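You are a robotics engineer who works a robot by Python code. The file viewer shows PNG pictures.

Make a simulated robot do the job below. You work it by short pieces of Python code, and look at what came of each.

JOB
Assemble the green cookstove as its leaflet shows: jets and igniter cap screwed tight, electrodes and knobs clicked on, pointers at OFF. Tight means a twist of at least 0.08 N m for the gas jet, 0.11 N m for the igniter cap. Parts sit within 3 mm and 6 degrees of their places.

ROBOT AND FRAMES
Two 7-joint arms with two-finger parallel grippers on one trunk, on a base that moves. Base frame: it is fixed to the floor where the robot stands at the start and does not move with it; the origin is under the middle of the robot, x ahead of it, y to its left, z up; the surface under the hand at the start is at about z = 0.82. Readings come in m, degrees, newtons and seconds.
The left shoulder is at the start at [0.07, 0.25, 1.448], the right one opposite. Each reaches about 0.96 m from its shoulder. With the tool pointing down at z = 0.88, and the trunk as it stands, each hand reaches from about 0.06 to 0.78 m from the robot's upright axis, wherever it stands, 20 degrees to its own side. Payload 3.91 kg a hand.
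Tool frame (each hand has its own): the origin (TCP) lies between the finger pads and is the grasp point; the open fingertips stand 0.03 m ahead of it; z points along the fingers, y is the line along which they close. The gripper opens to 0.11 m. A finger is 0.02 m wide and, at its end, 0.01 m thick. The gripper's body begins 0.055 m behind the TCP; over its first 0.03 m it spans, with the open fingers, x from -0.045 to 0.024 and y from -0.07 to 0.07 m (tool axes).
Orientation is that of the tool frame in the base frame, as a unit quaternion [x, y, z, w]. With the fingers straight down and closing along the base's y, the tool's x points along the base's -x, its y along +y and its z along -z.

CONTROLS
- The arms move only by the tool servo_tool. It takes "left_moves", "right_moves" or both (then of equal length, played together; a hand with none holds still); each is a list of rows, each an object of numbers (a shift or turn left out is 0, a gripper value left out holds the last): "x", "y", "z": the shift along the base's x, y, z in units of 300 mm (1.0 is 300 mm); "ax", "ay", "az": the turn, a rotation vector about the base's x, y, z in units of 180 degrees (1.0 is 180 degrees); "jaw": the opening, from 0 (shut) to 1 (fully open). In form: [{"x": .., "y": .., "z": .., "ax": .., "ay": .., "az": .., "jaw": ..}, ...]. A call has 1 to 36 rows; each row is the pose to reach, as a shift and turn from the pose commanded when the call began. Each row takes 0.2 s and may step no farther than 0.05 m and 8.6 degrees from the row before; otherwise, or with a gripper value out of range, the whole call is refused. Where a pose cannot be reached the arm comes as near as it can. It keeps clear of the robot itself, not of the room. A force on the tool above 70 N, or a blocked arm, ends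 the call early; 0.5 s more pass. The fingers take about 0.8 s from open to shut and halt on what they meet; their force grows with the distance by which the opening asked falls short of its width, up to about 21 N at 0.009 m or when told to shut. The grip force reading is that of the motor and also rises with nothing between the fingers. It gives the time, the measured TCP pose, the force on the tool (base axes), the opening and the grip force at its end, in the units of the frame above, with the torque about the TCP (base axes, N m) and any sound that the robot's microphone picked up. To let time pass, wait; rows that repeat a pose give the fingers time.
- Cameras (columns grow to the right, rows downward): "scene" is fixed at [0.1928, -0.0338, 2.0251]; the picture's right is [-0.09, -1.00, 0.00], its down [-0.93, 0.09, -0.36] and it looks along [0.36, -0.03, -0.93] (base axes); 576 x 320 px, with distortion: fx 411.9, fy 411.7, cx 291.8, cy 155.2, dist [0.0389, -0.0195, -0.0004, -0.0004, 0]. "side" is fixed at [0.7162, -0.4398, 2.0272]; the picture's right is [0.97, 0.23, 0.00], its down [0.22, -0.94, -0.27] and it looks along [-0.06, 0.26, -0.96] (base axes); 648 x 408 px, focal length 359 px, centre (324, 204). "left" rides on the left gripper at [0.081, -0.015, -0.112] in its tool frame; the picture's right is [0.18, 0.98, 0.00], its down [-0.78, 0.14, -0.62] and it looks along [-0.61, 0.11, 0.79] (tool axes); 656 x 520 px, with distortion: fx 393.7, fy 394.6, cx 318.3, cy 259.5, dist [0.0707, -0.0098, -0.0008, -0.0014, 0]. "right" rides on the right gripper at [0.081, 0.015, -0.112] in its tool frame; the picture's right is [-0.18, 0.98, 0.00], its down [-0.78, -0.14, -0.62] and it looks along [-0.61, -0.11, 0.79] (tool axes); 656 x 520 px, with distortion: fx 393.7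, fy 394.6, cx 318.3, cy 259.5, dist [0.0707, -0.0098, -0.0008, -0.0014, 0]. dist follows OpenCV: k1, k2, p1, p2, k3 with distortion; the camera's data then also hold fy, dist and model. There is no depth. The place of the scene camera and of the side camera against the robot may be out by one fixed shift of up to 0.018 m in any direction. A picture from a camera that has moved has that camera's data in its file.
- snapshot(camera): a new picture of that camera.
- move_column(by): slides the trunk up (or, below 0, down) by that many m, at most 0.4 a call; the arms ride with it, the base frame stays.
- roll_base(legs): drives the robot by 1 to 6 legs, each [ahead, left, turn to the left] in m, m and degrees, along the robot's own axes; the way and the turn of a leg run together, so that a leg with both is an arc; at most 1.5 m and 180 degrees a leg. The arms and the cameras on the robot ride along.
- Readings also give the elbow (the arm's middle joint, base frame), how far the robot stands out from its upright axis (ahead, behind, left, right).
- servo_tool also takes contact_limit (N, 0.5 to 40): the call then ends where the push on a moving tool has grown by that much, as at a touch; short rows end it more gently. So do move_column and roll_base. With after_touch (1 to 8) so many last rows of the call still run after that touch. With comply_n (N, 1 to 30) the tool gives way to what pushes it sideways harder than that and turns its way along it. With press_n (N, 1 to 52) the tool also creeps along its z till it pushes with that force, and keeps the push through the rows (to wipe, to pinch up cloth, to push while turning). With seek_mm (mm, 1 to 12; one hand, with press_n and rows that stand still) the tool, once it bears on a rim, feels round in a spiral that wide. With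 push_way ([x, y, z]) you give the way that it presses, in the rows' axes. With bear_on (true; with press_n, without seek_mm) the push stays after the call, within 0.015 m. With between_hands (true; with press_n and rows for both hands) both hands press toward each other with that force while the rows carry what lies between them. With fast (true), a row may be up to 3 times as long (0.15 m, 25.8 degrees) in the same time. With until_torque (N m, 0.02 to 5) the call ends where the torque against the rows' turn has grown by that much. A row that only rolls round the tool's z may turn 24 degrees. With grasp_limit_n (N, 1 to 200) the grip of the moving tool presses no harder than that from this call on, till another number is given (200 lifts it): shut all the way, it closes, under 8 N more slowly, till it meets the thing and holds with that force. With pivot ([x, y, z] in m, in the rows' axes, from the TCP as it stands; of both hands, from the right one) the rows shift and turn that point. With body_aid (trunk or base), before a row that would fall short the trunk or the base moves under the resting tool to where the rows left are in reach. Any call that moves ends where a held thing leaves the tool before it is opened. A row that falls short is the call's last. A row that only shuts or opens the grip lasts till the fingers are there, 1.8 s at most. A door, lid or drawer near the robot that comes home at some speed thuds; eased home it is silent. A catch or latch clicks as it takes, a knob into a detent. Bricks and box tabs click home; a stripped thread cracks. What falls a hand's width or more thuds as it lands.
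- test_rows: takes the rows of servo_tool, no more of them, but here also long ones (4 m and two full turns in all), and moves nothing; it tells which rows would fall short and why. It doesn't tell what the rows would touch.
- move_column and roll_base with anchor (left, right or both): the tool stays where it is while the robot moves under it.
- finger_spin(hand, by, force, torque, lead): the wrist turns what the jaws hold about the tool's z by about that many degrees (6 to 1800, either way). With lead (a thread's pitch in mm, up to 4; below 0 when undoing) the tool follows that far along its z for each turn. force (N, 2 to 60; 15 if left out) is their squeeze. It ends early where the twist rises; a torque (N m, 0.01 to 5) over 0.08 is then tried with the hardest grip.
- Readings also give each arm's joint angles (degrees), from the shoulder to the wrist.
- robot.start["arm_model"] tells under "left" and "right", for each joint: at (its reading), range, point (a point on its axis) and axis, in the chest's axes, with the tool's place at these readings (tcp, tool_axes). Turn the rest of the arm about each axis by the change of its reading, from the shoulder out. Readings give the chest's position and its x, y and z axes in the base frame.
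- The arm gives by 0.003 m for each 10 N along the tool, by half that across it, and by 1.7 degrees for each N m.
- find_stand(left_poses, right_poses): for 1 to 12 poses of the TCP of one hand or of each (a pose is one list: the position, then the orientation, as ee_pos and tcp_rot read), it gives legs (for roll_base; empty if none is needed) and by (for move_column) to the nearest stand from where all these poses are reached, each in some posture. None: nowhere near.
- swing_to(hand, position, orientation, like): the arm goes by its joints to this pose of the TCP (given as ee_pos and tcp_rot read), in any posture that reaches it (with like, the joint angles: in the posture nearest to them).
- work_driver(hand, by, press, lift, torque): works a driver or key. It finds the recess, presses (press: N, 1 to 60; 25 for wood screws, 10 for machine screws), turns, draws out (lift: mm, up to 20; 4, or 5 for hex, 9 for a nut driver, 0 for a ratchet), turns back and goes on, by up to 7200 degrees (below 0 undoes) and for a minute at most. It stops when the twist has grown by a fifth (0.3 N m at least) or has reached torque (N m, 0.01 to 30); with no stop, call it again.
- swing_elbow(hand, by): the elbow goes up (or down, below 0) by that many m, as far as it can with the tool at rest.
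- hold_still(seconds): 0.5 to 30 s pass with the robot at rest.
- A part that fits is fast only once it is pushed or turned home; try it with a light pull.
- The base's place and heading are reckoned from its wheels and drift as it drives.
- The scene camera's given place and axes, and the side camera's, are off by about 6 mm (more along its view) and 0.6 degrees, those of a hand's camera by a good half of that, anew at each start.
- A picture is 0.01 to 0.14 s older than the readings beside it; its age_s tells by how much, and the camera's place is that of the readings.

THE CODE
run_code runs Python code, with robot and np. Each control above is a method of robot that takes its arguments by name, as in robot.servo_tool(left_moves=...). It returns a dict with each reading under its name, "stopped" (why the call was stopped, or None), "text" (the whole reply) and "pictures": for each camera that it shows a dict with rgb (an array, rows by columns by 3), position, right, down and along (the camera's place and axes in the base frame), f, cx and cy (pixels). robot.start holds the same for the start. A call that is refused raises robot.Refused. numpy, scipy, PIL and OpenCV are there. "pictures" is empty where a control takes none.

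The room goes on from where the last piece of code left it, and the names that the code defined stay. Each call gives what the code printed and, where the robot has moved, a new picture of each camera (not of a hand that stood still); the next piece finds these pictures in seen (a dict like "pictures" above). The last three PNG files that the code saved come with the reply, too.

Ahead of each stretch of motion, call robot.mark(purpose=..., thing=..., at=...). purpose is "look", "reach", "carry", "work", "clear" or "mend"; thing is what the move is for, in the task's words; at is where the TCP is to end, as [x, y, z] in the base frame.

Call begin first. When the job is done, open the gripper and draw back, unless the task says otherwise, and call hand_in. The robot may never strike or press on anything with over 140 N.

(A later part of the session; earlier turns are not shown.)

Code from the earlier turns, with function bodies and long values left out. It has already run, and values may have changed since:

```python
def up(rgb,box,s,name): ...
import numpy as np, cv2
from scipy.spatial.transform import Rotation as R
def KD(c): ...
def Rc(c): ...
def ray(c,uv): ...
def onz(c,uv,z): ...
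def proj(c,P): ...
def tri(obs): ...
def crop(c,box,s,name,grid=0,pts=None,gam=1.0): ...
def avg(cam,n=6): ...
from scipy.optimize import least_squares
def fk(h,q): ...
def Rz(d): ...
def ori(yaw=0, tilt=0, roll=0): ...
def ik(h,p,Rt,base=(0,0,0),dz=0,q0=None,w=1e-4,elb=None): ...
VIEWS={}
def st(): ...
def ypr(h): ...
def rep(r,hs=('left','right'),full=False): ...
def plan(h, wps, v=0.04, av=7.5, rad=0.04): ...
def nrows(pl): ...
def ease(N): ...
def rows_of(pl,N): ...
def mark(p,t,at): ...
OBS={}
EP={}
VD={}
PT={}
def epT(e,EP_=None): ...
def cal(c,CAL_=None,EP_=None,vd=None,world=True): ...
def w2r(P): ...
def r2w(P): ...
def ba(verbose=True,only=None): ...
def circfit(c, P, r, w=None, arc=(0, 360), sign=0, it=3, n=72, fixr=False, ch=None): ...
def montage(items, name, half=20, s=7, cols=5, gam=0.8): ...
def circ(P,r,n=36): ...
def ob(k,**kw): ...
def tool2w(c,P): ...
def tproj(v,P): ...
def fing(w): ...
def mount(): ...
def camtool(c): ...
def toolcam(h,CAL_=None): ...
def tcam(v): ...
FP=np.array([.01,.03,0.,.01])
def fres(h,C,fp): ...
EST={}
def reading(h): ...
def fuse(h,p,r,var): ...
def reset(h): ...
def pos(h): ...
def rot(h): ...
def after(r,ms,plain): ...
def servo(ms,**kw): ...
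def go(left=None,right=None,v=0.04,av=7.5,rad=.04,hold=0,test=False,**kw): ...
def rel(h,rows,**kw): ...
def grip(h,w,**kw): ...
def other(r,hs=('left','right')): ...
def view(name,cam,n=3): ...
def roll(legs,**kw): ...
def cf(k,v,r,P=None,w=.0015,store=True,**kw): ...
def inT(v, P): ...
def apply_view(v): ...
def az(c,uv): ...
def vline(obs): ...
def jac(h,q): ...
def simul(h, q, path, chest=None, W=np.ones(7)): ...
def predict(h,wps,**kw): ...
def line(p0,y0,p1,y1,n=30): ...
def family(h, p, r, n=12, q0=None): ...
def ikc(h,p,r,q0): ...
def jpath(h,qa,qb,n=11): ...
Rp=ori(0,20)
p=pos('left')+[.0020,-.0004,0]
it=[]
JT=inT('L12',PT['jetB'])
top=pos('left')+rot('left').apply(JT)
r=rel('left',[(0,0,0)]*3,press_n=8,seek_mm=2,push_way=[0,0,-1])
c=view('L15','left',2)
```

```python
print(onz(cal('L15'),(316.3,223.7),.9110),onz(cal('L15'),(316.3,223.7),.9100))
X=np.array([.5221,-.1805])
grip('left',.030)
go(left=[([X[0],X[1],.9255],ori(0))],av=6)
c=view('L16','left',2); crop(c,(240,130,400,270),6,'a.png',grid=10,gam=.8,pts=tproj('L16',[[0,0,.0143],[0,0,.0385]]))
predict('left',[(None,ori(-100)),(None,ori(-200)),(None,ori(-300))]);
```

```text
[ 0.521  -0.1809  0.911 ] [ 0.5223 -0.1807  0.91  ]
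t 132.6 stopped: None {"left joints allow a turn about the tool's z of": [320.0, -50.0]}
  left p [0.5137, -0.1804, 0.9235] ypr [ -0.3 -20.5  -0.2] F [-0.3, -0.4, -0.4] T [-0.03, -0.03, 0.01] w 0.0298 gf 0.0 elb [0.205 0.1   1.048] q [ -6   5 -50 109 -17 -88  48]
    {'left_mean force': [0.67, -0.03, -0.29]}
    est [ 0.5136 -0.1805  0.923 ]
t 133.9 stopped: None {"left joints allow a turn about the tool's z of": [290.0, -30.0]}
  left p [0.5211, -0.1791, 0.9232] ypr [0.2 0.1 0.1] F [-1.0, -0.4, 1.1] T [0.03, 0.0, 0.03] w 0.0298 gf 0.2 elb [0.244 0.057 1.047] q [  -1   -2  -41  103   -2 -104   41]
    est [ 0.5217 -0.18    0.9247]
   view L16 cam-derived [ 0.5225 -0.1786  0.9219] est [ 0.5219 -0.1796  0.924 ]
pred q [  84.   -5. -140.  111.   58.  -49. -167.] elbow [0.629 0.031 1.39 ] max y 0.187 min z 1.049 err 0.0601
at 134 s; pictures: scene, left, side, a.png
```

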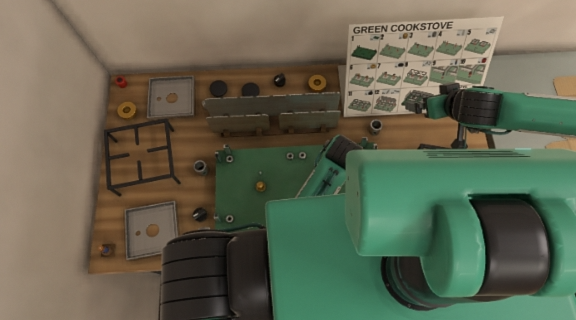

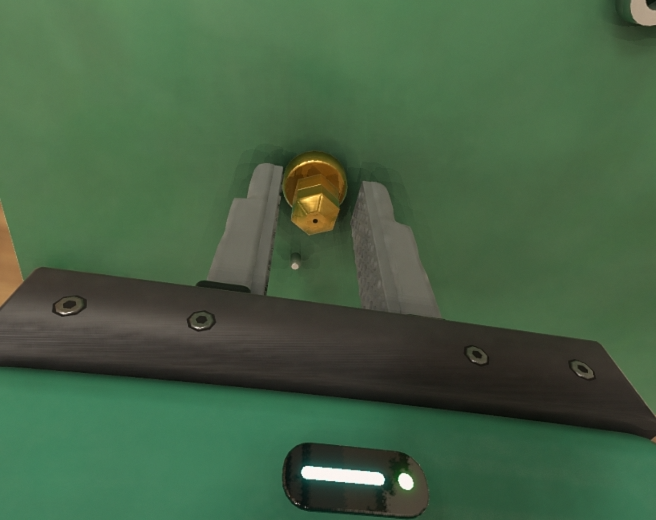

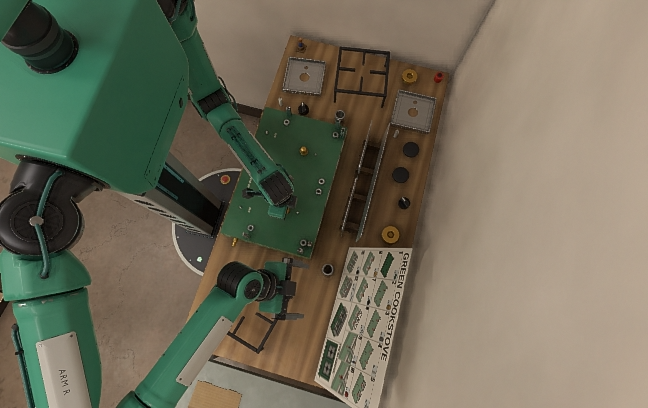

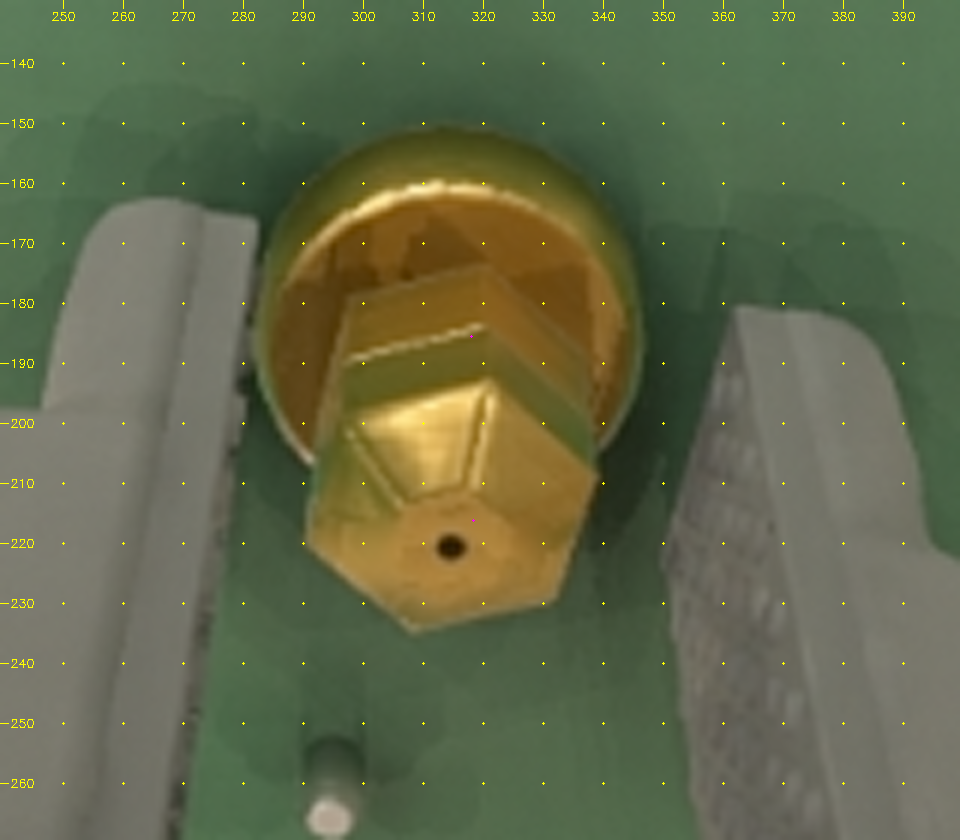

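```python
reset('left')
rel('left',[(0,-.0015,.0022),(0,-.0015,.0022,0,0)])
r=rel('left',[(0,0,0,-15*i) for i in range(1,17)],press_n=4,until_torque=0.08)
c=view('L17','left',2); crop(c,(240,130,400,270),6,'a.png',grid=10,gam=.8)
```

```text
t 134.6 stopped: None {"left joints allow a turn about the tool's z of": [290.0, -30.0]}
  left p [0.5216, -0.1802, 0.9247] ypr [0.6 0.3 0.4] F [-0.4, 0.9, -0.3] T [0.02, 0.02, 0.02] w 0.0181 gf 21.0 elb [0.242 0.057 1.048] q [  -1   -2  -41  104   -2 -104   41]
    est [ 0.5214 -0.1804  0.925 ]
t 138.3 stopped: None {"left joints allow a turn about the tool's z of": [50.0, -280.0]}
  left p [0.5222, -0.1817, 0.9252] ypr [120.3   0.5   0.2] F [4.7, -2.1, 3.4] T [-0.02, -0.25, 0.03] w 0.0181 gf 20.6 elb [0.53  0.184 1.196] q [  50   17 -101  104   46  -79 -146]
    est [ 0.5222 -0.1817  0.9252]
   view L17 cam-derived [ 0.5232 -0.1816  0.9247] est [ 0.5227 -0.1816  0.925 ]
at 138 s; pictures: scene, left, side, a.png
```

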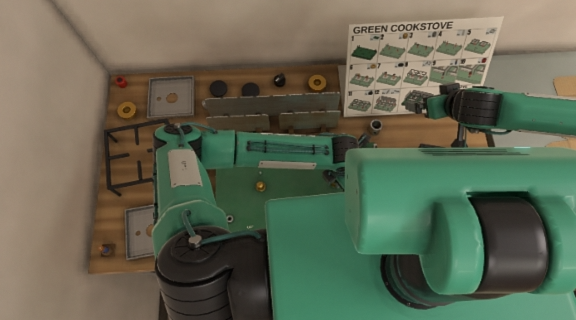

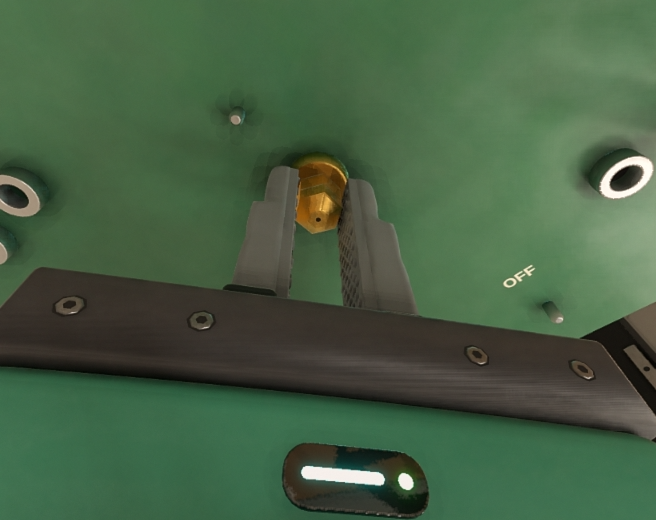

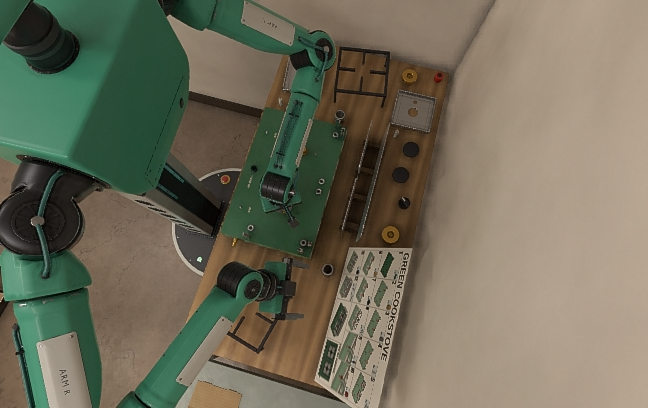

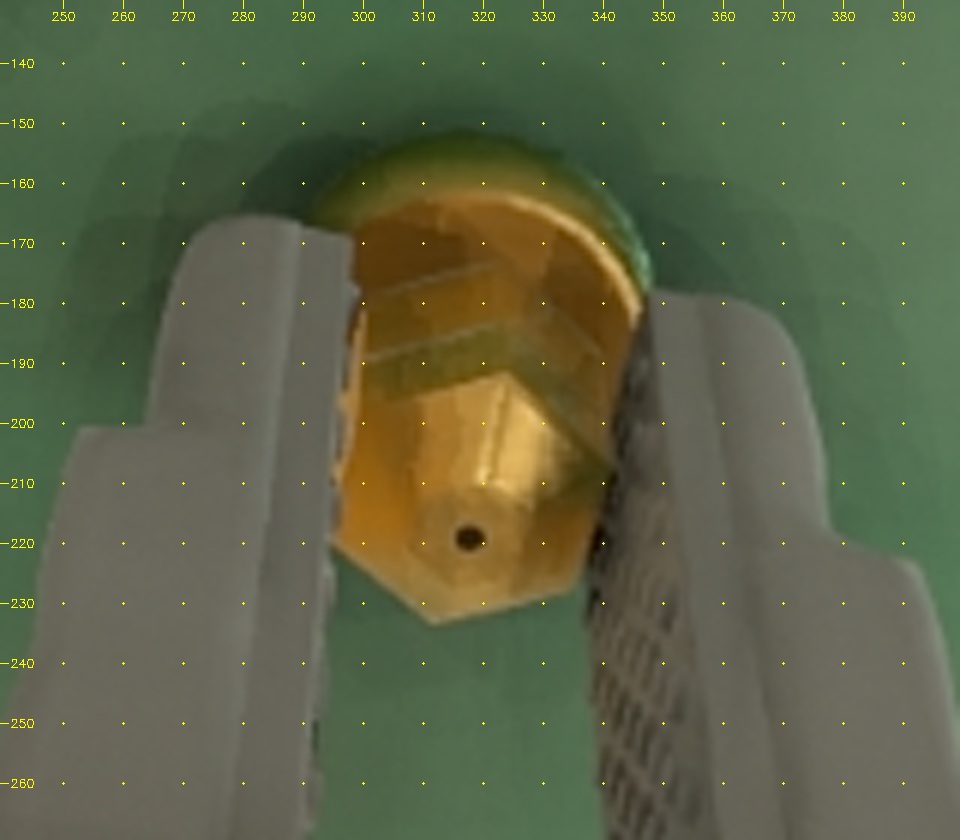

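```python
r=robot.finger_spin(hand='left',by=1400,force=15,torque=0.12,lead=1.0)
other(r,['left']); print(r['text'].split('chest axes')[1])
c=view('L18','left',2); crop(c,(240,130,400,270),6,'a.png',grid=10,gam=.8)
```

```text
t 194.1 stopped: the twist at the wrist rose to the torque asked for {'fingers rolled': 830.0, 'strokes': 7}
  left p [0.5231, -0.1797, 0.9219] ypr [-140.    -0.4   -0. ] F [0.3, 0.9, 0.0] T [0.0, -0.01, -0.03] w 0.0294 gf 0.0 elb [0.473 0.189 1.142] q [ 38  18 -88 103  39 -87 -55]
    {'left_mean force': [0.06, 0.16, -0.36]}
: [[1.0, 0.0051, -0.0029], [-0.0051, 1.0, 0.0012], [0.0029, -0.0011, 1.0]]
fingers rolled: 830.0
strokes: 7
stopped: the twist at the wrist rose to the torque asked for
   view L18 cam-derived [ 0.5224 -0.1807  0.9224] est [ 0.5227 -0.1802  0.9221]
at 194 s; pictures: scene, left, side, a.png
```

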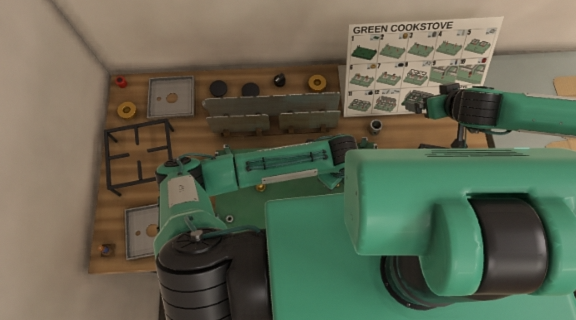

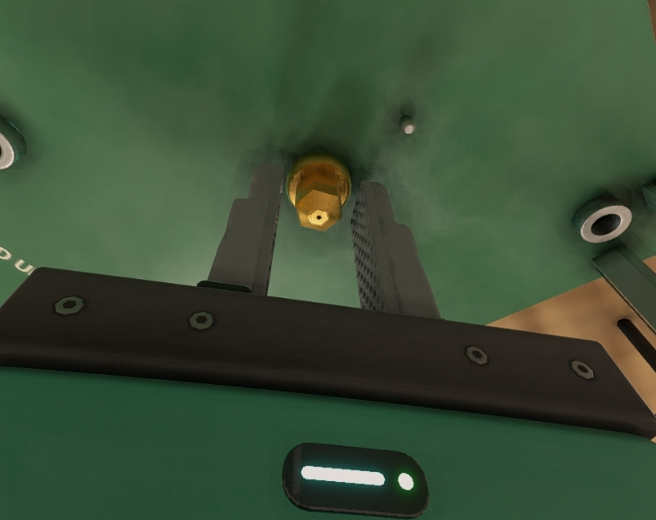

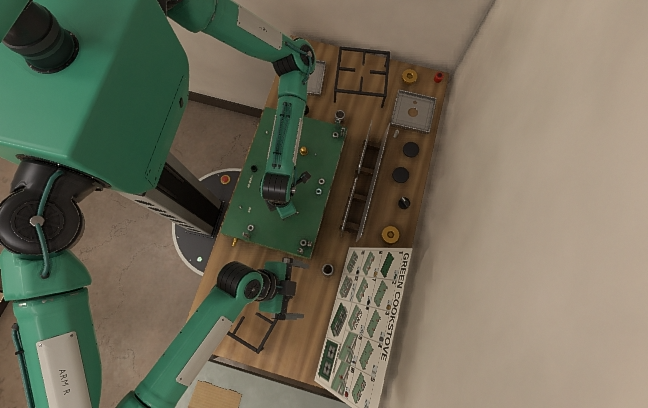

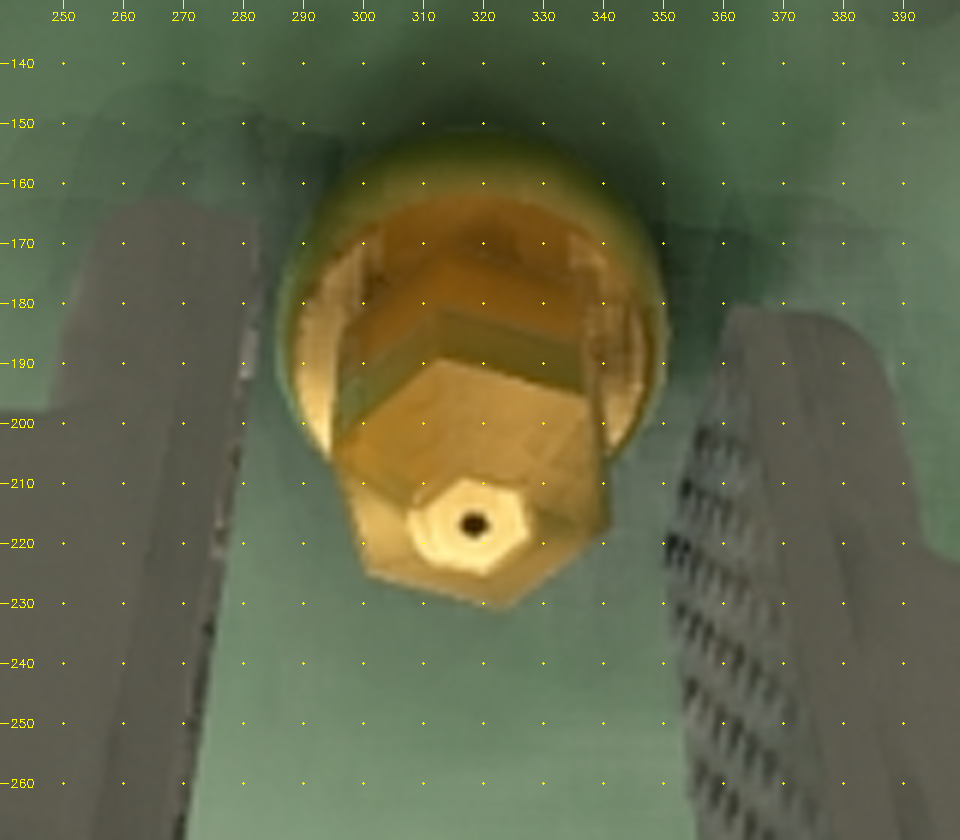

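```python
def raycyl(c,uv,C,r):
    o=np.array(c['position']);d=ray(c,uv); a=d[:2]@d[:2];b=2*d[:2]@(o[:2]-C[:2]);cc=(o[:2]-C[:2])@(o[:2]-C[:2])-r*r
    t=(-b-np.sqrt(max(b*b-4*a*cc,0)))/(2*a); p=o+t*d; return round(np.degrees(np.arctan2(p[1]-C[1],p[0]-C[0]))%360,1),round(p[2],4)
for v,uv in(('L2',(344.7,181.5)),('L3',(216.7,143.7)),('L4',(184,199)),('L0',(180,32.5))): print(v,raycyl(cal(v),uv,PT['tubeA'],.018))
it=[]
cf('tubeB','R1',.018,sign=-1); cf('tubeB','R1',.014,sign=1,store=False); cf('tubeA','L2',.014,sign=1,store=False)
del OBS['tubeB']['R0']
ob('pinR',L16=(294.5,266),L17=(235.3,119.3),L18=(409,129.3),L15=(302.2,232.3))
cf('sBR','L18',.0096,P=onz(cal('L18'),(607,224),.888),sign=-1,w=.002); cf('sFR','L17',.0094,P=onz(cal('L17'),(628,180),.888),sign=-1,w=.002)
it+=[(v,v,OBS['pinR'][v]) for v in('L16','L17','L18','L15')]+[('hole','R1',(331,185.5))]
montage(it,'a.png',half=35,s=4,cols=5)
ba(only=['tubeA','tubeB','seatR','seatL','pinR','pinL'])
print(raycyl(cal('R1'),(331,185.5),PT['tubeB'],.018))
```

```text
L2 (np.float64(211.4), np.float64(0.8386))
L3 (np.float64(210.8), np.float64(0.8376))
L4 (np.float64(210.8), np.float64(0.8377))
L0 (np.float64(118.4), np.float64(0.8393))
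tubeB R1 [ 0.7019 -0.3344  0.8597] r 0.01819 e 0.00011 [329.811  209.8384]
tubeB R1 [ 0.702  -0.3344  0.8597] r 0.01409 e 0.00008 [329.8097 209.9032]
tubeA L2 [0.619  0.2082 0.8598] r 0.01415 e 0.00008 [352.737  210.9279]
sBR L18 [ 0.6071 -0.272   0.888 ] r 0.00951 e 0.00005 [605.3764 224.3789]
sFR L17 [ 0.4304 -0.2653  0.888 ] r 0.00912 e 0.00008 [625.786  177.7524]
scene [ -0.1  -1.5 -14.1] [ 0.49  0.63 -0.09] sd [3.9 4.  2.1]
side [ -0.1   3.4 -11.3] [-0.35 -0.01  0.3 ] sd [4.1 3.5 3.6]
left [-4.  -0.3  0.6] [-0.31 -0.11 -0.46] sd [0.4 0.3 0.6]
right [ 0.1 -1.5  2.6] [0.07 0.07 0.05] sd [0.5 0.5 0.7]
FP [0.0097 0.0301 0.001  0.0097] [np.float64(0.5), np.float64(0.4)]
epoch 0 [1.2 1.1] 0.05
tubeA [0.6189 0.2083 0.8599] [0.5 0.4 1. ] {}
tubeB [ 0.7016 -0.3341  0.8599] [0.9 0.7 1. ] {}
seatL [0.5307 0.0312 0.8868] [0.4 0.4 0.8] {}
seatR [ 0.5225 -0.1806  0.8868] [0.7 0.4 0.9] {}
pinL [0.5727 0.0296 0.8868] [0.3 0.3 0.7] {}
pinR [ 0.5642 -0.1826  0.8867] [0.4 0.3 0.7] {}
(np.float64(166.4), np.float64(0.839))
at 194 s; pictures: a.png
```

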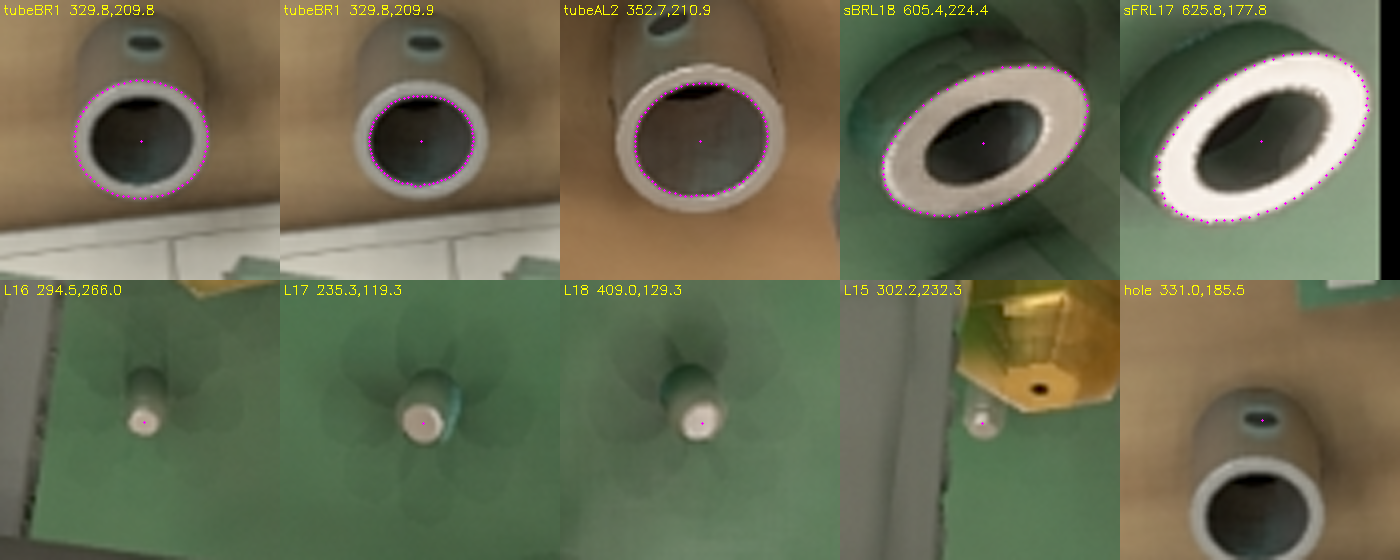

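```python
A=PT['tubeA']
wp=[([.5225,-.1805,.985],ori(-135),.054),([.60,.16,1.0],ori(-95)),([A[0],A[1],.975],ori(-90)),([A[0],A[1],.915],ori(-90))]
o=predict('left',wp,rad=.05)
assert o[:,8].max()<.44
mark('reach','mixer tube',[A[0],A[1],.872])
r=go(left=wp,rad=.05); print(r['stands out'])
c=view('L19','left',2)
it=[]; cf('tubeA','L19',.018,sign=-1); montage(it,'a.png',half=70,s=5)
```

```text
pred q [ 30.  59. -66.  99.  56. -66. -49.] elbow [0.355 0.415 1.263] max y 0.429 min z 1.146 err 0.0000
t 198.2 stopped: None {"left joints allow a turn about the tool's z of": [130.0, -290.0]}
  left p [0.6203, 0.208, 0.9146] ypr [-90.    0.1   0.1] F [0.6, 0.1, 0.0] T [0.01, -0.01, 0.0] w 0.0545 gf 0.1 elb [0.35  0.416 1.26 ] q [ 30  59 -65 100  55 -67 -49]
    est [0.6202 0.208  0.9146]
[0.51, 0.29, 0.665, 0.672]
   view L19 cam-derived [0.6202 0.2064 0.9132] est [0.6202 0.2072 0.9139]
tubeA L19 [0.6188 0.2076 0.8599] r 0.01810 e 0.00004 [314.5035 168.29  ]
at 198 s; pictures: scene, left, side, a.png
```

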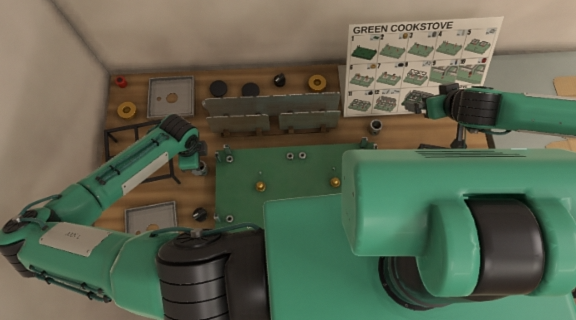

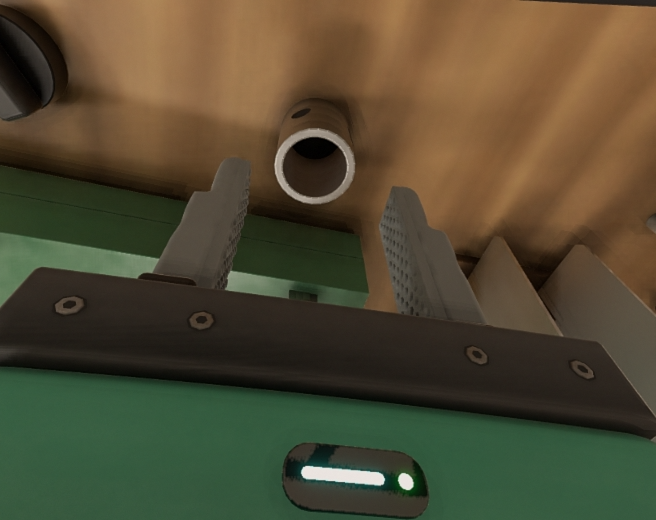

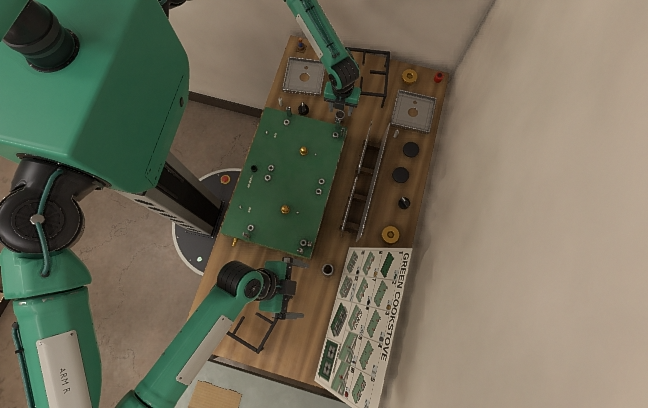

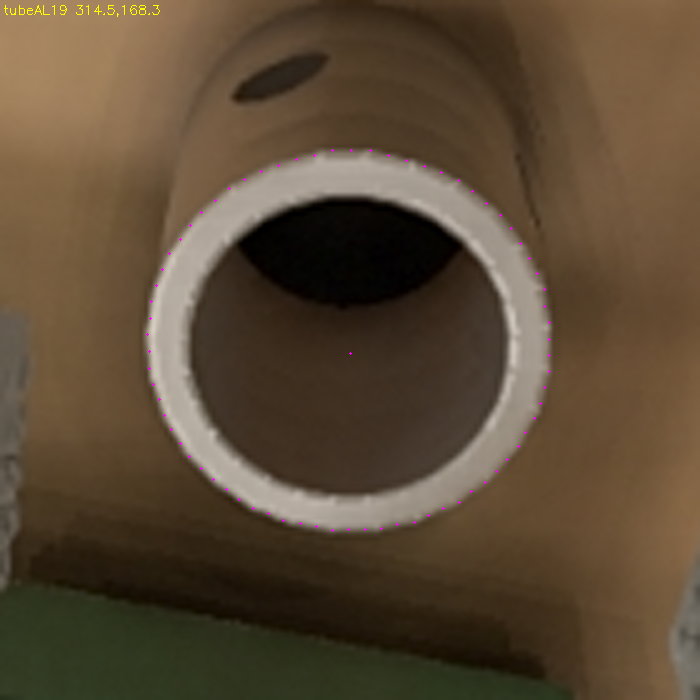

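```python
c=cal('L19'); o=c['position']; d=ray(c,(313,158.7)); t=(.2076-.014-o[1])/d[1]; print('black edge',o+t*d)
go(left=[([.6188,.2077,.872],ori(-90))],v=.018)
grip('left',0)
SL=np.array([.5307,.0312])
mark('carry','mixer tube',[SL[0],SL[1],.932])
go(left=[([.6188,.2077,.995],ori(-93)),([SL[0],SL[1],.995],ori(-123.3)),([SL[0],SL[1],.975],)],rad=.03)
c=view('L20','left',3)
crop(c,(220,80,420,290),5,'a.png',grid=10,gam=.8,pts=np.r_[proj(cal('L20'),circ(PT['seatL'],.0125)),tproj('L20',circ([0,0,.012],.018))])
```

```text
black edge [0.6206 0.1936 0.8178]
t 199.4 stopped: None {"left joints allow a turn about the tool's z of": [130.0, -290.0]}
  left p [0.6177, 0.2083, 0.8728] ypr [-90.    0.1   0.1] F [-0.1, -0.5, -0.2] T [-0.01, -0.03, 0.03] w 0.0545 gf 0.1 elb [0.352 0.407 1.237] q [ 28  56 -66  94  53 -63 -50]
    est [0.6184 0.2079 0.8723]
t 200.4 stopped: None {"left joints allow a turn about the tool's z of": [130.0, -290.0]}
  left p [0.6185, 0.2082, 0.8734] ypr [-89.9   0.1   0.1] F [0.3, 0.2, -1.0] T [-0.03, 0.02, -0.02] w 0.0351 gf 20.9 elb [0.355 0.404 1.242] q [ 28  56 -66  94  53 -63 -50]
    {'left_mean force': [-0.12, -0.08, 0.03]}
    est [0.6184 0.208  0.8726]
t 202.9 stopped: None {"left joints allow a turn about the tool's z of": [130.0, -290.0]}
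  left p [0.5292, 0.0321, 0.9759] ypr [-123.4   -0.2    0.2] F [0.4, 0.6, -1.2] T [-0.02, -0.02, 0.0] w 0.0351 gf 21.0 elb [0.39  0.374 1.221] q [ 33  49 -75 122  44 -84 -53]
    est [0.5295 0.0319 0.9757]
   view L20 cam-derived [0.5302 0.0312 0.9771] est [0.5298 0.0316 0.9763]
at 203 s; pictures: scene, left, side, a.png
```

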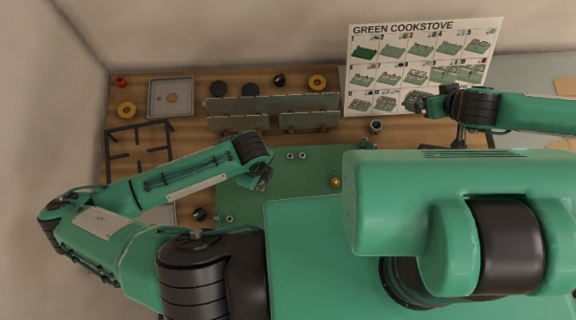

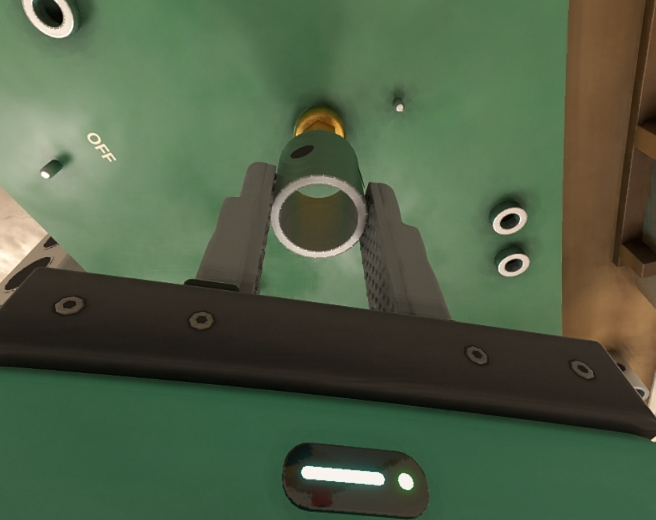

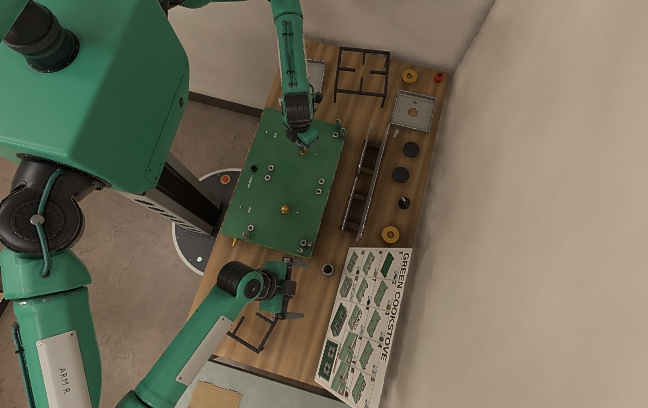

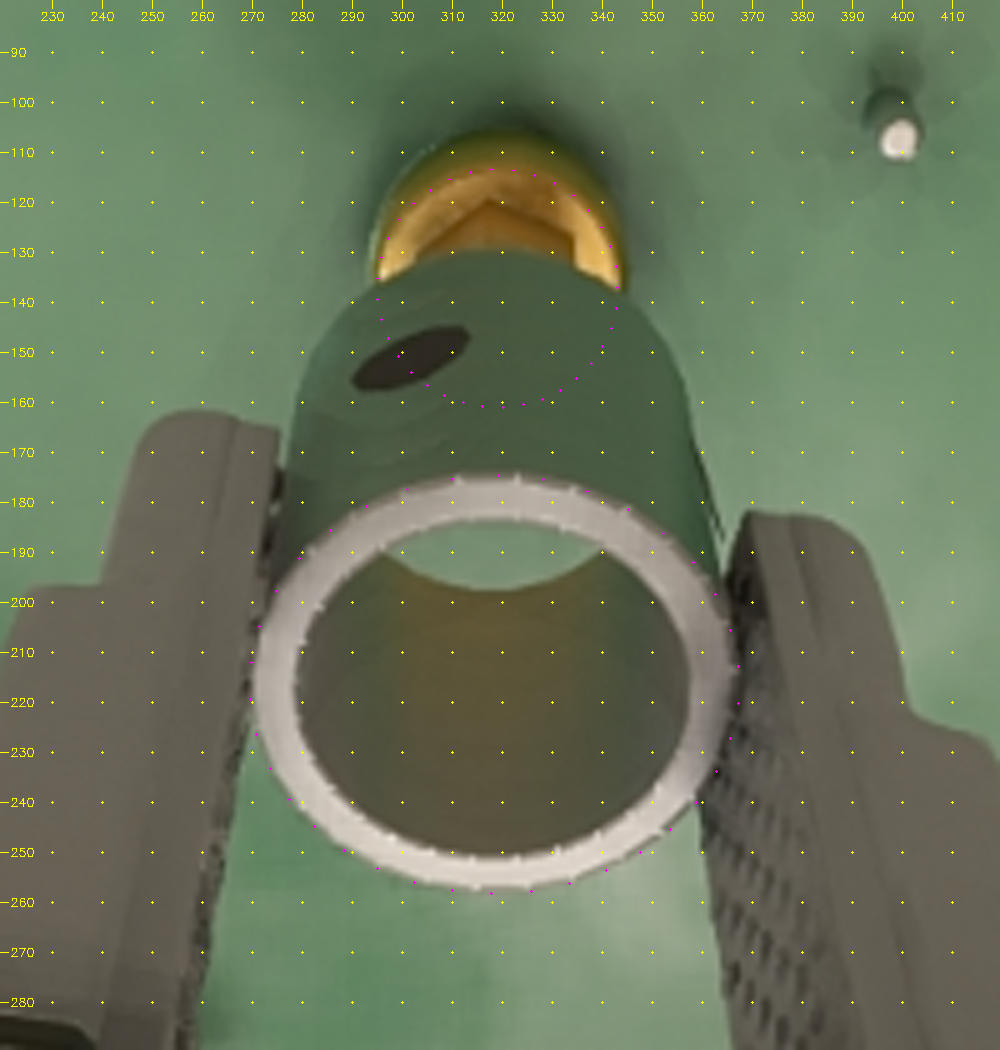

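```python
src10='''
SOCK=['sFR','sBR','sFM1','sFM2','sBM1','sBM2','sBL','sFL']
def socks(v,keys=None,w=.003,show=None):
    c=cal(v); its=[]; got=[]
    for k in keys or SOCK:
        if (PT[k]-c['position'])@c['along']<.05: continue
        U=proj(c,circ(PT[k],.0096))
        if U[:,0].min()<2 or U[:,0].max()>653 or U[:,1].min()<2 or U[:,1].max()>350: continue
        P_,r_,e,E=circfit(c,PT[k],.0096,w=w,sign=-1,it=4)
        res=np.abs(np.linalg.norm(onz(c,E,P_[2])[:,:2]-P_[:2],axis=1)-r_)
        P2,r2,e2,E2=circfit(c,P_,.0048,w=.0012,sign=1,it=2)
        if e<.00017 and .009<r_<.0099 and np.mean(res<.0004)>.85 and np.linalg.norm(P2-P_)<.0006:
            u=proj(c,P_); ob(k,**{v:u}); got.append(k); its.append((k,v,u,E))
    if show and its: montage(its,show,half=30,s=4,cols=6)
    return got
def loc(v,sp=.0007,sr=.0017,keys=None,epoch=False):
    ks=[k for k in (keys or OBS) if v in OBS[k] and k in PT and len(OBS[k])>2]
    P=np.array([PT[k] for k in ks]);U=np.array([OBS[k][v] for k in ks]); e=VIEWS[v]['epoch']; e0=EP.get(e,np.zeros(3)).copy()
    def f(x):
        E=dict(EP); 
        if epoch: E[e]=x[6:]
        return np.r_[(proj(cal(VIEWS[v],None,E,x[:6]),P)-U).ravel()/.5,x[:3]/sp,x[3:6]/sr,(x[6:]-e0)/[.005,.005,.008]]
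    s=least_squares(f,np.r_[np.zeros(6),e0],x_scale=1e-3); VD[v]=s.x[:6]
    if epoch: EP[e]=s.x[6:]; print('epoch',np.round(s.x[6:8]*1e3,1),np.degrees(s.x[8]).round(2))
    print('loc',v,ks,'res',np.abs(s.fun[:2*len(ks)]*.5).max().round(1),'d',np.round(s.x[:3]*1e3,1),np.degrees(s.x[3:6]).round(2))
    apply_view(v)
def apply_view(v):
    h=VIEWS[v]['cam']; c=VIEWS[v]; d=VD[v]
    EST[h]=(c['tp']+d[:3],R.from_rotvec(d[3:])*c['tr'],.0004**2)
def inT(v,P):
    c=cal(v); t=toolcam(c['cam']); return (np.array(P)-c['position'])@Rc(c).T@Rc(t)+t['position']
def tcirc(v,P,r,**kw):
    P_,r_,e,E=circfit(tcam(v),P,r,**kw); print('in tool',P_,'r %.5f e %.5f'%(r_,e)); return P_,r_,E
'''
open('lib.py','a').write(src10); exec(src10)
print(socks('L20')); ob('pinL',L20=(399.2,107.5)); loc('L20')
TP_,_,E=tcirc('L20',[0,0,.0126],.018,w=.0015,sign=-1)
off=rot('left').apply(TP_)[:2]; p=SL-off; print(pos('left'),p)
go(left=[([p[0],p[1],.965],ori(-123.3)),([p[0],p[1],.943],)],v=.015)
r=rel('left',[(0,0,-.003*i) for i in range(1,6)],contact_limit=4)
```

```text
['sBM1', 'sBM2']
loc L20 ['sBM1', 'sBM2', 'pinL'] res 0.1 d [-0.4 -0.2  0.1] [-0.01  0.01 -0.02]
in tool [-0.0003 -0.0001  0.0126] r 0.01761 e 0.00007
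[0.5295 0.0314 0.9764] [0.5309 0.0314]
t 203.9 stopped: None {"left joints allow a turn about the tool's z of": [150.0, -290.0]}
  left p [0.5307, 0.0303, 0.9433] ypr [-123.3    0.    -0. ] F [-0.6, 0.0, -0.5] T [0.0, -0.02, -0.02] w 0.0351 gf 20.8 elb [0.389 0.363 1.208] q [ 32  48 -76 118  42 -81 -54]
    est [0.5309 0.0311 0.9431]
t 205.5 stopped: stopped in row 5 (left hand): the force on the tool changed by as much as was asked; the commanded pose now lies on the row's line, as far along as the tool got {"left joints allow a turn about the tool's z of": [150.0, -290.0]}
  left p [0.5311, 0.0314, 0.9329] ypr [-123.4    0.2   -0. ] F [-0.7, -0.7, -0.7] T [-0.03, -0.01, 0.04] w 0.0351 gf 20.8 elb [0.386 0.361 1.204] q [ 31  47 -77 117  41 -80 -54]
    est [0.5311 0.0314 0.9329]
at 205 s; pictures: scene, left, side
```

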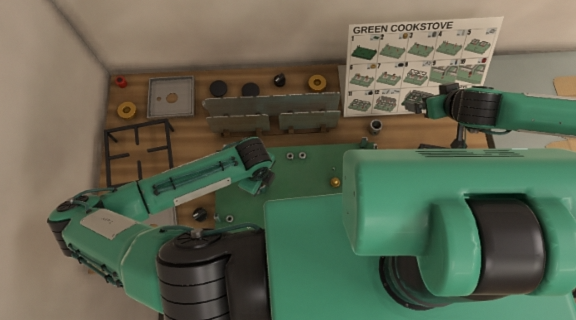

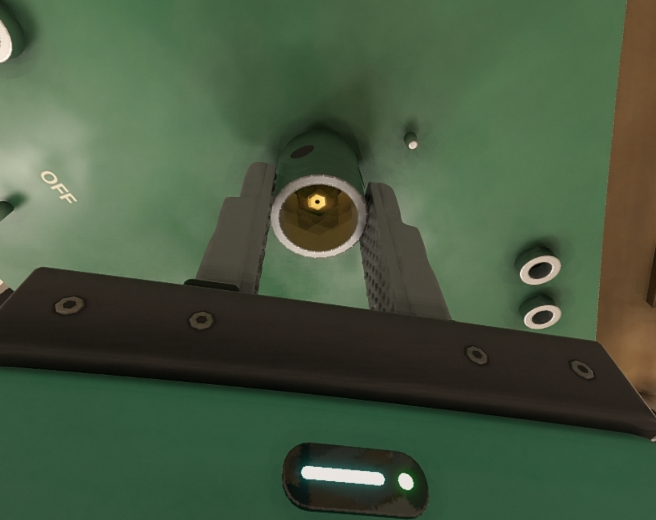

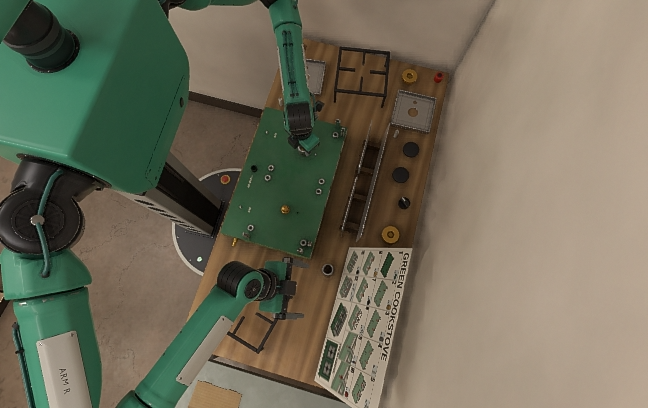

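```python
E_=PT['elA']
wp=[([.531,.031,.975],ori(-120)),([.46,.12,.99],ori(-70)),([E_[0],E_[1],.96],ori(-20)),([E_[0],E_[1],.92],ori(-20))]
o=predict('left',wp,rad=.05); print(np.round(o[::4],2))
F=family('left',np.array([E_[0],E_[1],.97]),ori(-20),q0=[-20,30,0,135,25,-90,0]); print(np.round(F[::4],2))
```

```text
pred q [ -1.  77. -62. 124.  34. -54.  41.] elbow [0.245 0.467 1.342] max y 0.473 min z 1.206 err 0.0000
[[ 30.91  47.32 -76.53 116.16  41.24 -79.43 -54.61   0.39   0.36   1.21   0.  ]
 [ 31.55  48.   -75.58 118.43  42.38 -81.31 -52.83   0.39   0.37   1.21   0.  ]
 [ 32.02  48.84 -74.67 120.57  43.45 -82.88 -51.1    0.39   0.37   1.22   0.  ]
 [ 29.16  52.48 -71.78 124.33  43.36 -83.32 -39.85   0.37   0.39   1.23   0.  ]
 [ 22.84  59.27 -67.64 128.71  42.18 -80.75 -21.33   0.33   0.42   1.25   0.  ]
 [ 16.05  66.36 -64.1  131.42  41.   -75.7   -2.73   0.29   0.44   1.28   0.  ]
 [  8.83  73.57 -61.8  131.82  39.32 -67.62  16.19   0.27   0.46   1.32   0.  ]
 [  2.18  80.02 -60.92 130.44  37.26 -58.21  36.03   0.25   0.47   1.36   0.  ]
 [  0.07  80.38 -61.27 128.13  35.76 -54.89  42.26   0.25   0.47   1.36   0.  ]
 [ -0.3   78.62 -61.73 125.86  34.78 -54.2   41.84   0.25   0.47   1.35   0.  ]]
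[[ -16.19  -20.34   42.49  131.15   -3.58 -105.7   -67.13    0.15   -0.04    1.08]
 [ -21.99  -13.53   35.96  131.15    2.51 -105.78  -57.34    0.11   -0.      1.08]
 [ -26.99   -5.95   30.12  131.15    8.7  -104.83  -47.34    0.07    0.05    1.08]
 [ -31.28    2.29   24.86  131.16   14.75 -102.8   -37.29    0.05    0.11    1.1 ]
 [ -34.94   11.12   20.03  131.16   20.44  -99.7   -27.34    0.03    0.17    1.12]
 [ -38.04   20.45   15.47  131.16   25.58  -95.58  -17.59    0.02    0.23    1.14]
 [ -40.58   30.18   11.04  131.16   30.01  -90.57   -8.09    0.03    0.29    1.17]
 [ -42.47   40.2     6.54  131.16   33.61  -84.82    1.15    0.05    0.34    1.21]
 [ -43.51   50.35    1.67  131.16   36.29  -78.56   10.18    0.08    0.39    1.25]
 [ -43.13   60.31   -4.14  131.16   37.96  -72.09   18.98    0.12    0.43    1.29]
 [ -40.17   69.31  -11.84  131.16   38.58  -66.04   27.17    0.16    0.45    1.32]
 [ -33.53   75.87  -21.96  131.15   38.43  -61.47   33.57    0.19    0.47    1.35]
 [ -24.27   79.63  -33.33  131.15   38.03  -58.66   37.68    0.22    0.47    1.37]
 [ -13.97   81.69  -44.96  131.15   37.65  -56.92   40.33    0.23    0.48    1.38]
 [  -3.28   82.86  -56.57  131.15   37.32  -55.71   42.23    0.24    0.48    1.38]
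 [   7.59   83.54  -68.16  131.15   37.03  -54.77   43.73    0.25    0.48    1.39]
 [  18.53   83.88  -79.72  131.15   36.75  -53.97   45.05    0.26    0.48    1.39]
 [  29.5    83.98  -91.27  131.15   36.47  -53.22   46.29    0.27    0.48    1.39]
 [  40.47   83.83 -102.82  131.15   36.16  -52.48   47.56    0.27    0.48    1.4 ]
 [  51.39   83.42 -114.39  131.15   35.79  -51.67   48.96    0.28    0.48    1.4 ]
 [  62.22   82.66 -125.97  131.15   35.32  -50.73   50.66    0.29    0.48    1.41]
 [  72.83   81.33 -137.56  131.15   34.64  -49.51   52.92    0.3     0.47    1.41]]
at 205 s; pictures: none, as the robot has not moved
```

```python
src11='''
def swing(h,tp,tr,q0,sel,zmin,ymax=.43,do=True):
    F=family(h,np.array(tp,float),tr,q0=q0); i=np.argmin(sel(F)); qb=F[i,:7]; print('goal',np.round(F[i],2))
    J=jpath(h,st()[h+'_joint angles'],qb); print(np.round(J[::2],3))
    assert J[:,2].min()>zmin and J[:,5].max()<ymax,'path'
    if not do: return
    r=robot.swing_to(hand=h,position=[float(x) for x in tp],orientation=[float(x) for x in tr.as_quat()],like=[float(x) for x in qb]); other(r,[h]); print(r['stands out']); return r
'''
open('lib.py','a').write(src11); exec(src11)
mark('clear','mixer tube',[.531,.031,.99])
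grip('left',.05)
go(left=[([.531,.031,.995],ori(-120))])
mark('reach','electrode',[E_[0],E_[1],.872])
swing('left',[E_[0],E_[1],.965],ori(-20),[-20,30,0,135,25,-90,0],lambda F:np.abs(F[:,8]-.34)+(F[:,9]>1.3),.95)
c=view('L21','left',3)
crop(c,(220,30,420,230),5,'a.png',grid=10,gam=.8,pts=[proj(cal('L21'),PT['elA'])])
```

```text
t 206.0 stopped: None {"left joints allow a turn about the tool's z of": [150.0, -290.0]}
  left p [0.5308, 0.031, 0.9325] ypr [-123.4    0.1   -0.1] F [0.1, 0.4, -0.4] T [-0.01, -0.03, 0.0] w 0.0499 gf 0.1 elb [0.388 0.364 1.203] q [ 31  47 -77 117  41 -80 -54]
    {'left_mean force': [0.02, 0.22, -0.14]}
    est [0.5309 0.0312 0.9327]
t 207.0 stopped: None {"left joints allow a turn about the tool's z of": [150.0, -290.0]}
  left p [0.5305, 0.0308, 0.9927] ypr [-119.9    0.1   -0. ] F [0.2, 0.1, -0.6] T [0.0, 0.0, 0.03] w 0.0499 gf 0.1 elb [0.396 0.372 1.22 ] q [ 34  49 -73 124  45 -87 -49]
    est [0.5308 0.0309 0.994 ]
goal [-42.28  40.16   5.96 130.47  33.27 -84.19   1.11   0.05   0.34   1.21]
<string>:26: RuntimeWarning: invalid value encountered in arccos
[[ 0.53   0.029  0.997  0.174  0.395  0.372  1.222  0.529  0.028  1.187]
 [ 0.516  0.019  0.992  6.457  0.337  0.364  1.183  0.516  0.04   1.181]
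 [ 0.502  0.034  0.985 10.203  0.269  0.358  1.16   0.499  0.068  1.172]
 [ 0.48   0.076  0.974 10.511  0.194  0.352  1.156  0.475  0.11   1.161]
 [ 0.445  0.139  0.964  7.084  0.118  0.346  1.172  0.439  0.162  1.153]
 [ 0.393  0.219  0.965    nan  0.047  0.341  1.209  0.393  0.219  1.155]]
t 210.7 stopped: None 
  left p [0.3928, 0.2185, 0.9654] ypr [-20.    0.1  -0. ] F [0.2, -0.4, 0.1] T [0.02, 0.03, 0.02] w 0.0499 gf 0.1 elb [0.049 0.346 1.21 ] q [-42  41   5 131  33 -84   2]
[0.502, 0.29, 0.598, 0.672]
   view L21 cam-derived [0.393  0.2183 0.9647] est [0.3929 0.2184 0.965 ]
at 211 s; pictures: scene, left, side, a.png
```

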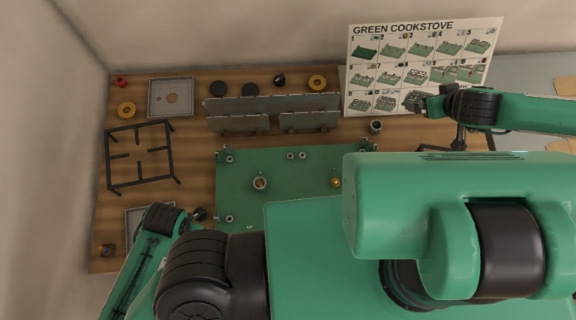

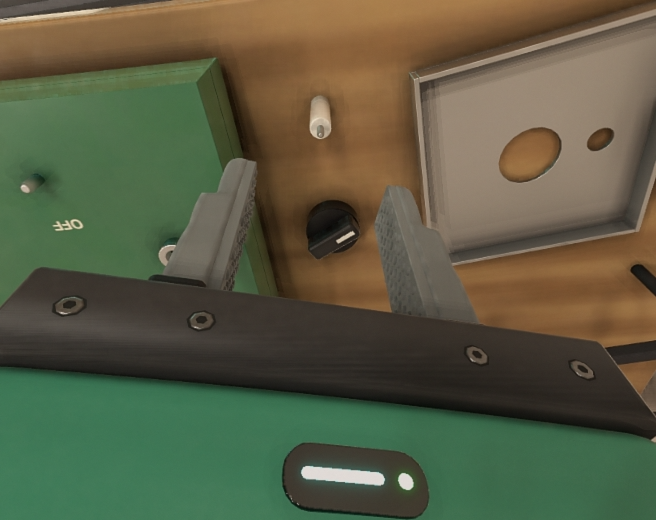

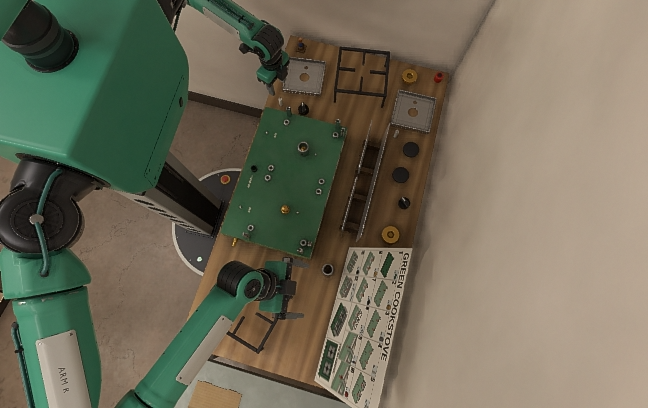

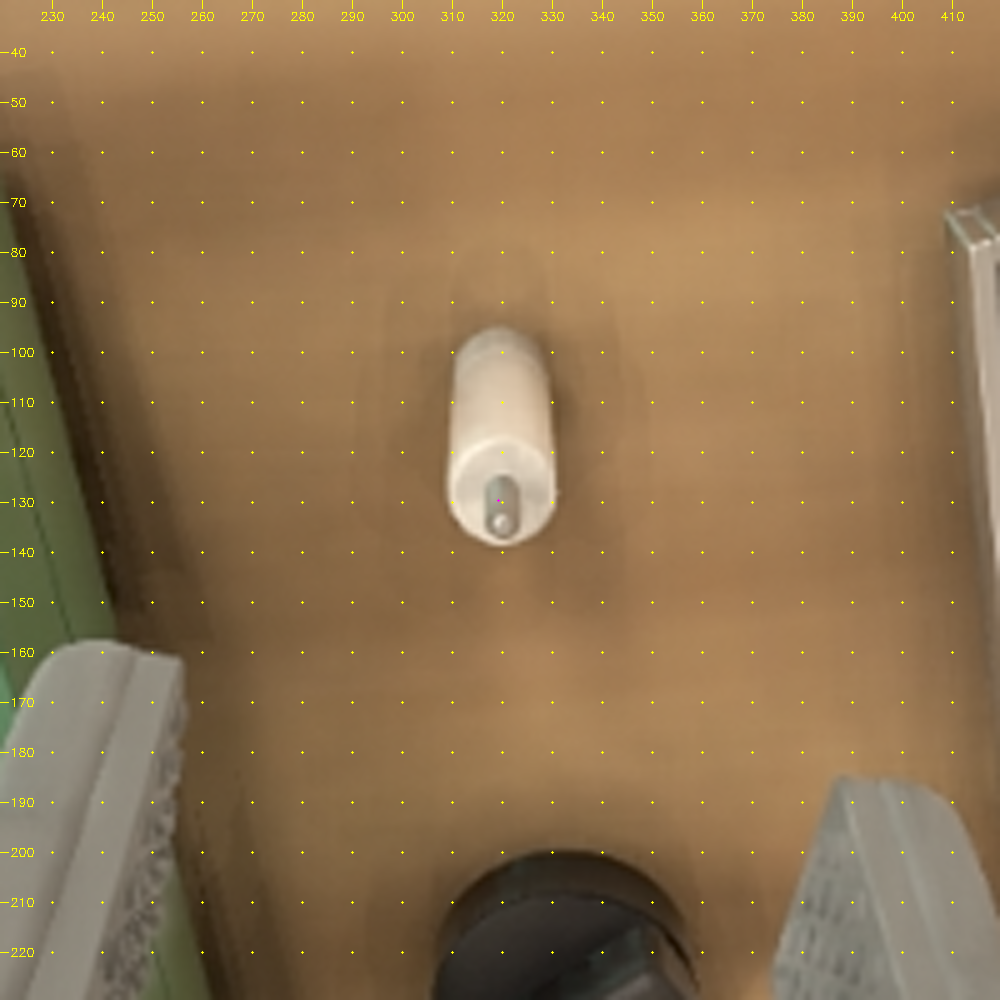

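```python
B=PT['tubeB']
wp=[([B[0]-.005,B[1]-.005,1.0],ori(-11.3),.054),([B[0],B[1],.915],)]
o=predict('right',wp,rad=.05)
mark('reach','mixer tube',[B[0],B[1],.872])
go(right=wp,rad=.05)
c=view('R3','right',3)
it=[]; cf('tubeB','R3',.018,sign=-1,w=.003); montage(it,'a.png',half=70,s=5)
crop(c,(220,130,420,260),6,'b.png',grid=10,gam=.8,pts=tproj('R3',[[x*FP[0],s*(.027+FP[2]),FP[1]] for x in(-1,1) for s in(-1,1)]))
```

```text
pred q [  53.   33.  -89.   88. -121.   70. -109.] elbow [ 0.512 -0.623  1.24 ] max y -0.623 min z 1.240 err 0.0000
t 213.1 stopped: None {"right joints allow a turn about the tool's z of": [310.0, -70.0]}
  right p [0.7017, -0.3353, 0.9152] ypr [-11.4  -0.   -0.1] F [0.9, 1.0, 0.1] T [0.04, 0.01, -0.01] w 0.0543 gf 0.1 elb [ 0.51  -0.626  1.242] q [  53   34  -89   89 -122   70 -109]
    est [ 0.7017 -0.3351  0.9152]
   view R3 cam-derived [ 0.7015 -0.3342  0.915 ] est [ 0.7016 -0.3347  0.9151]
tubeB R3 [ 0.7009 -0.3339  0.8599] r 0.01817 e 0.00005 [322.9671 177.4434]
at 213 s; pictures: scene, right, side, a.png, b.png
```

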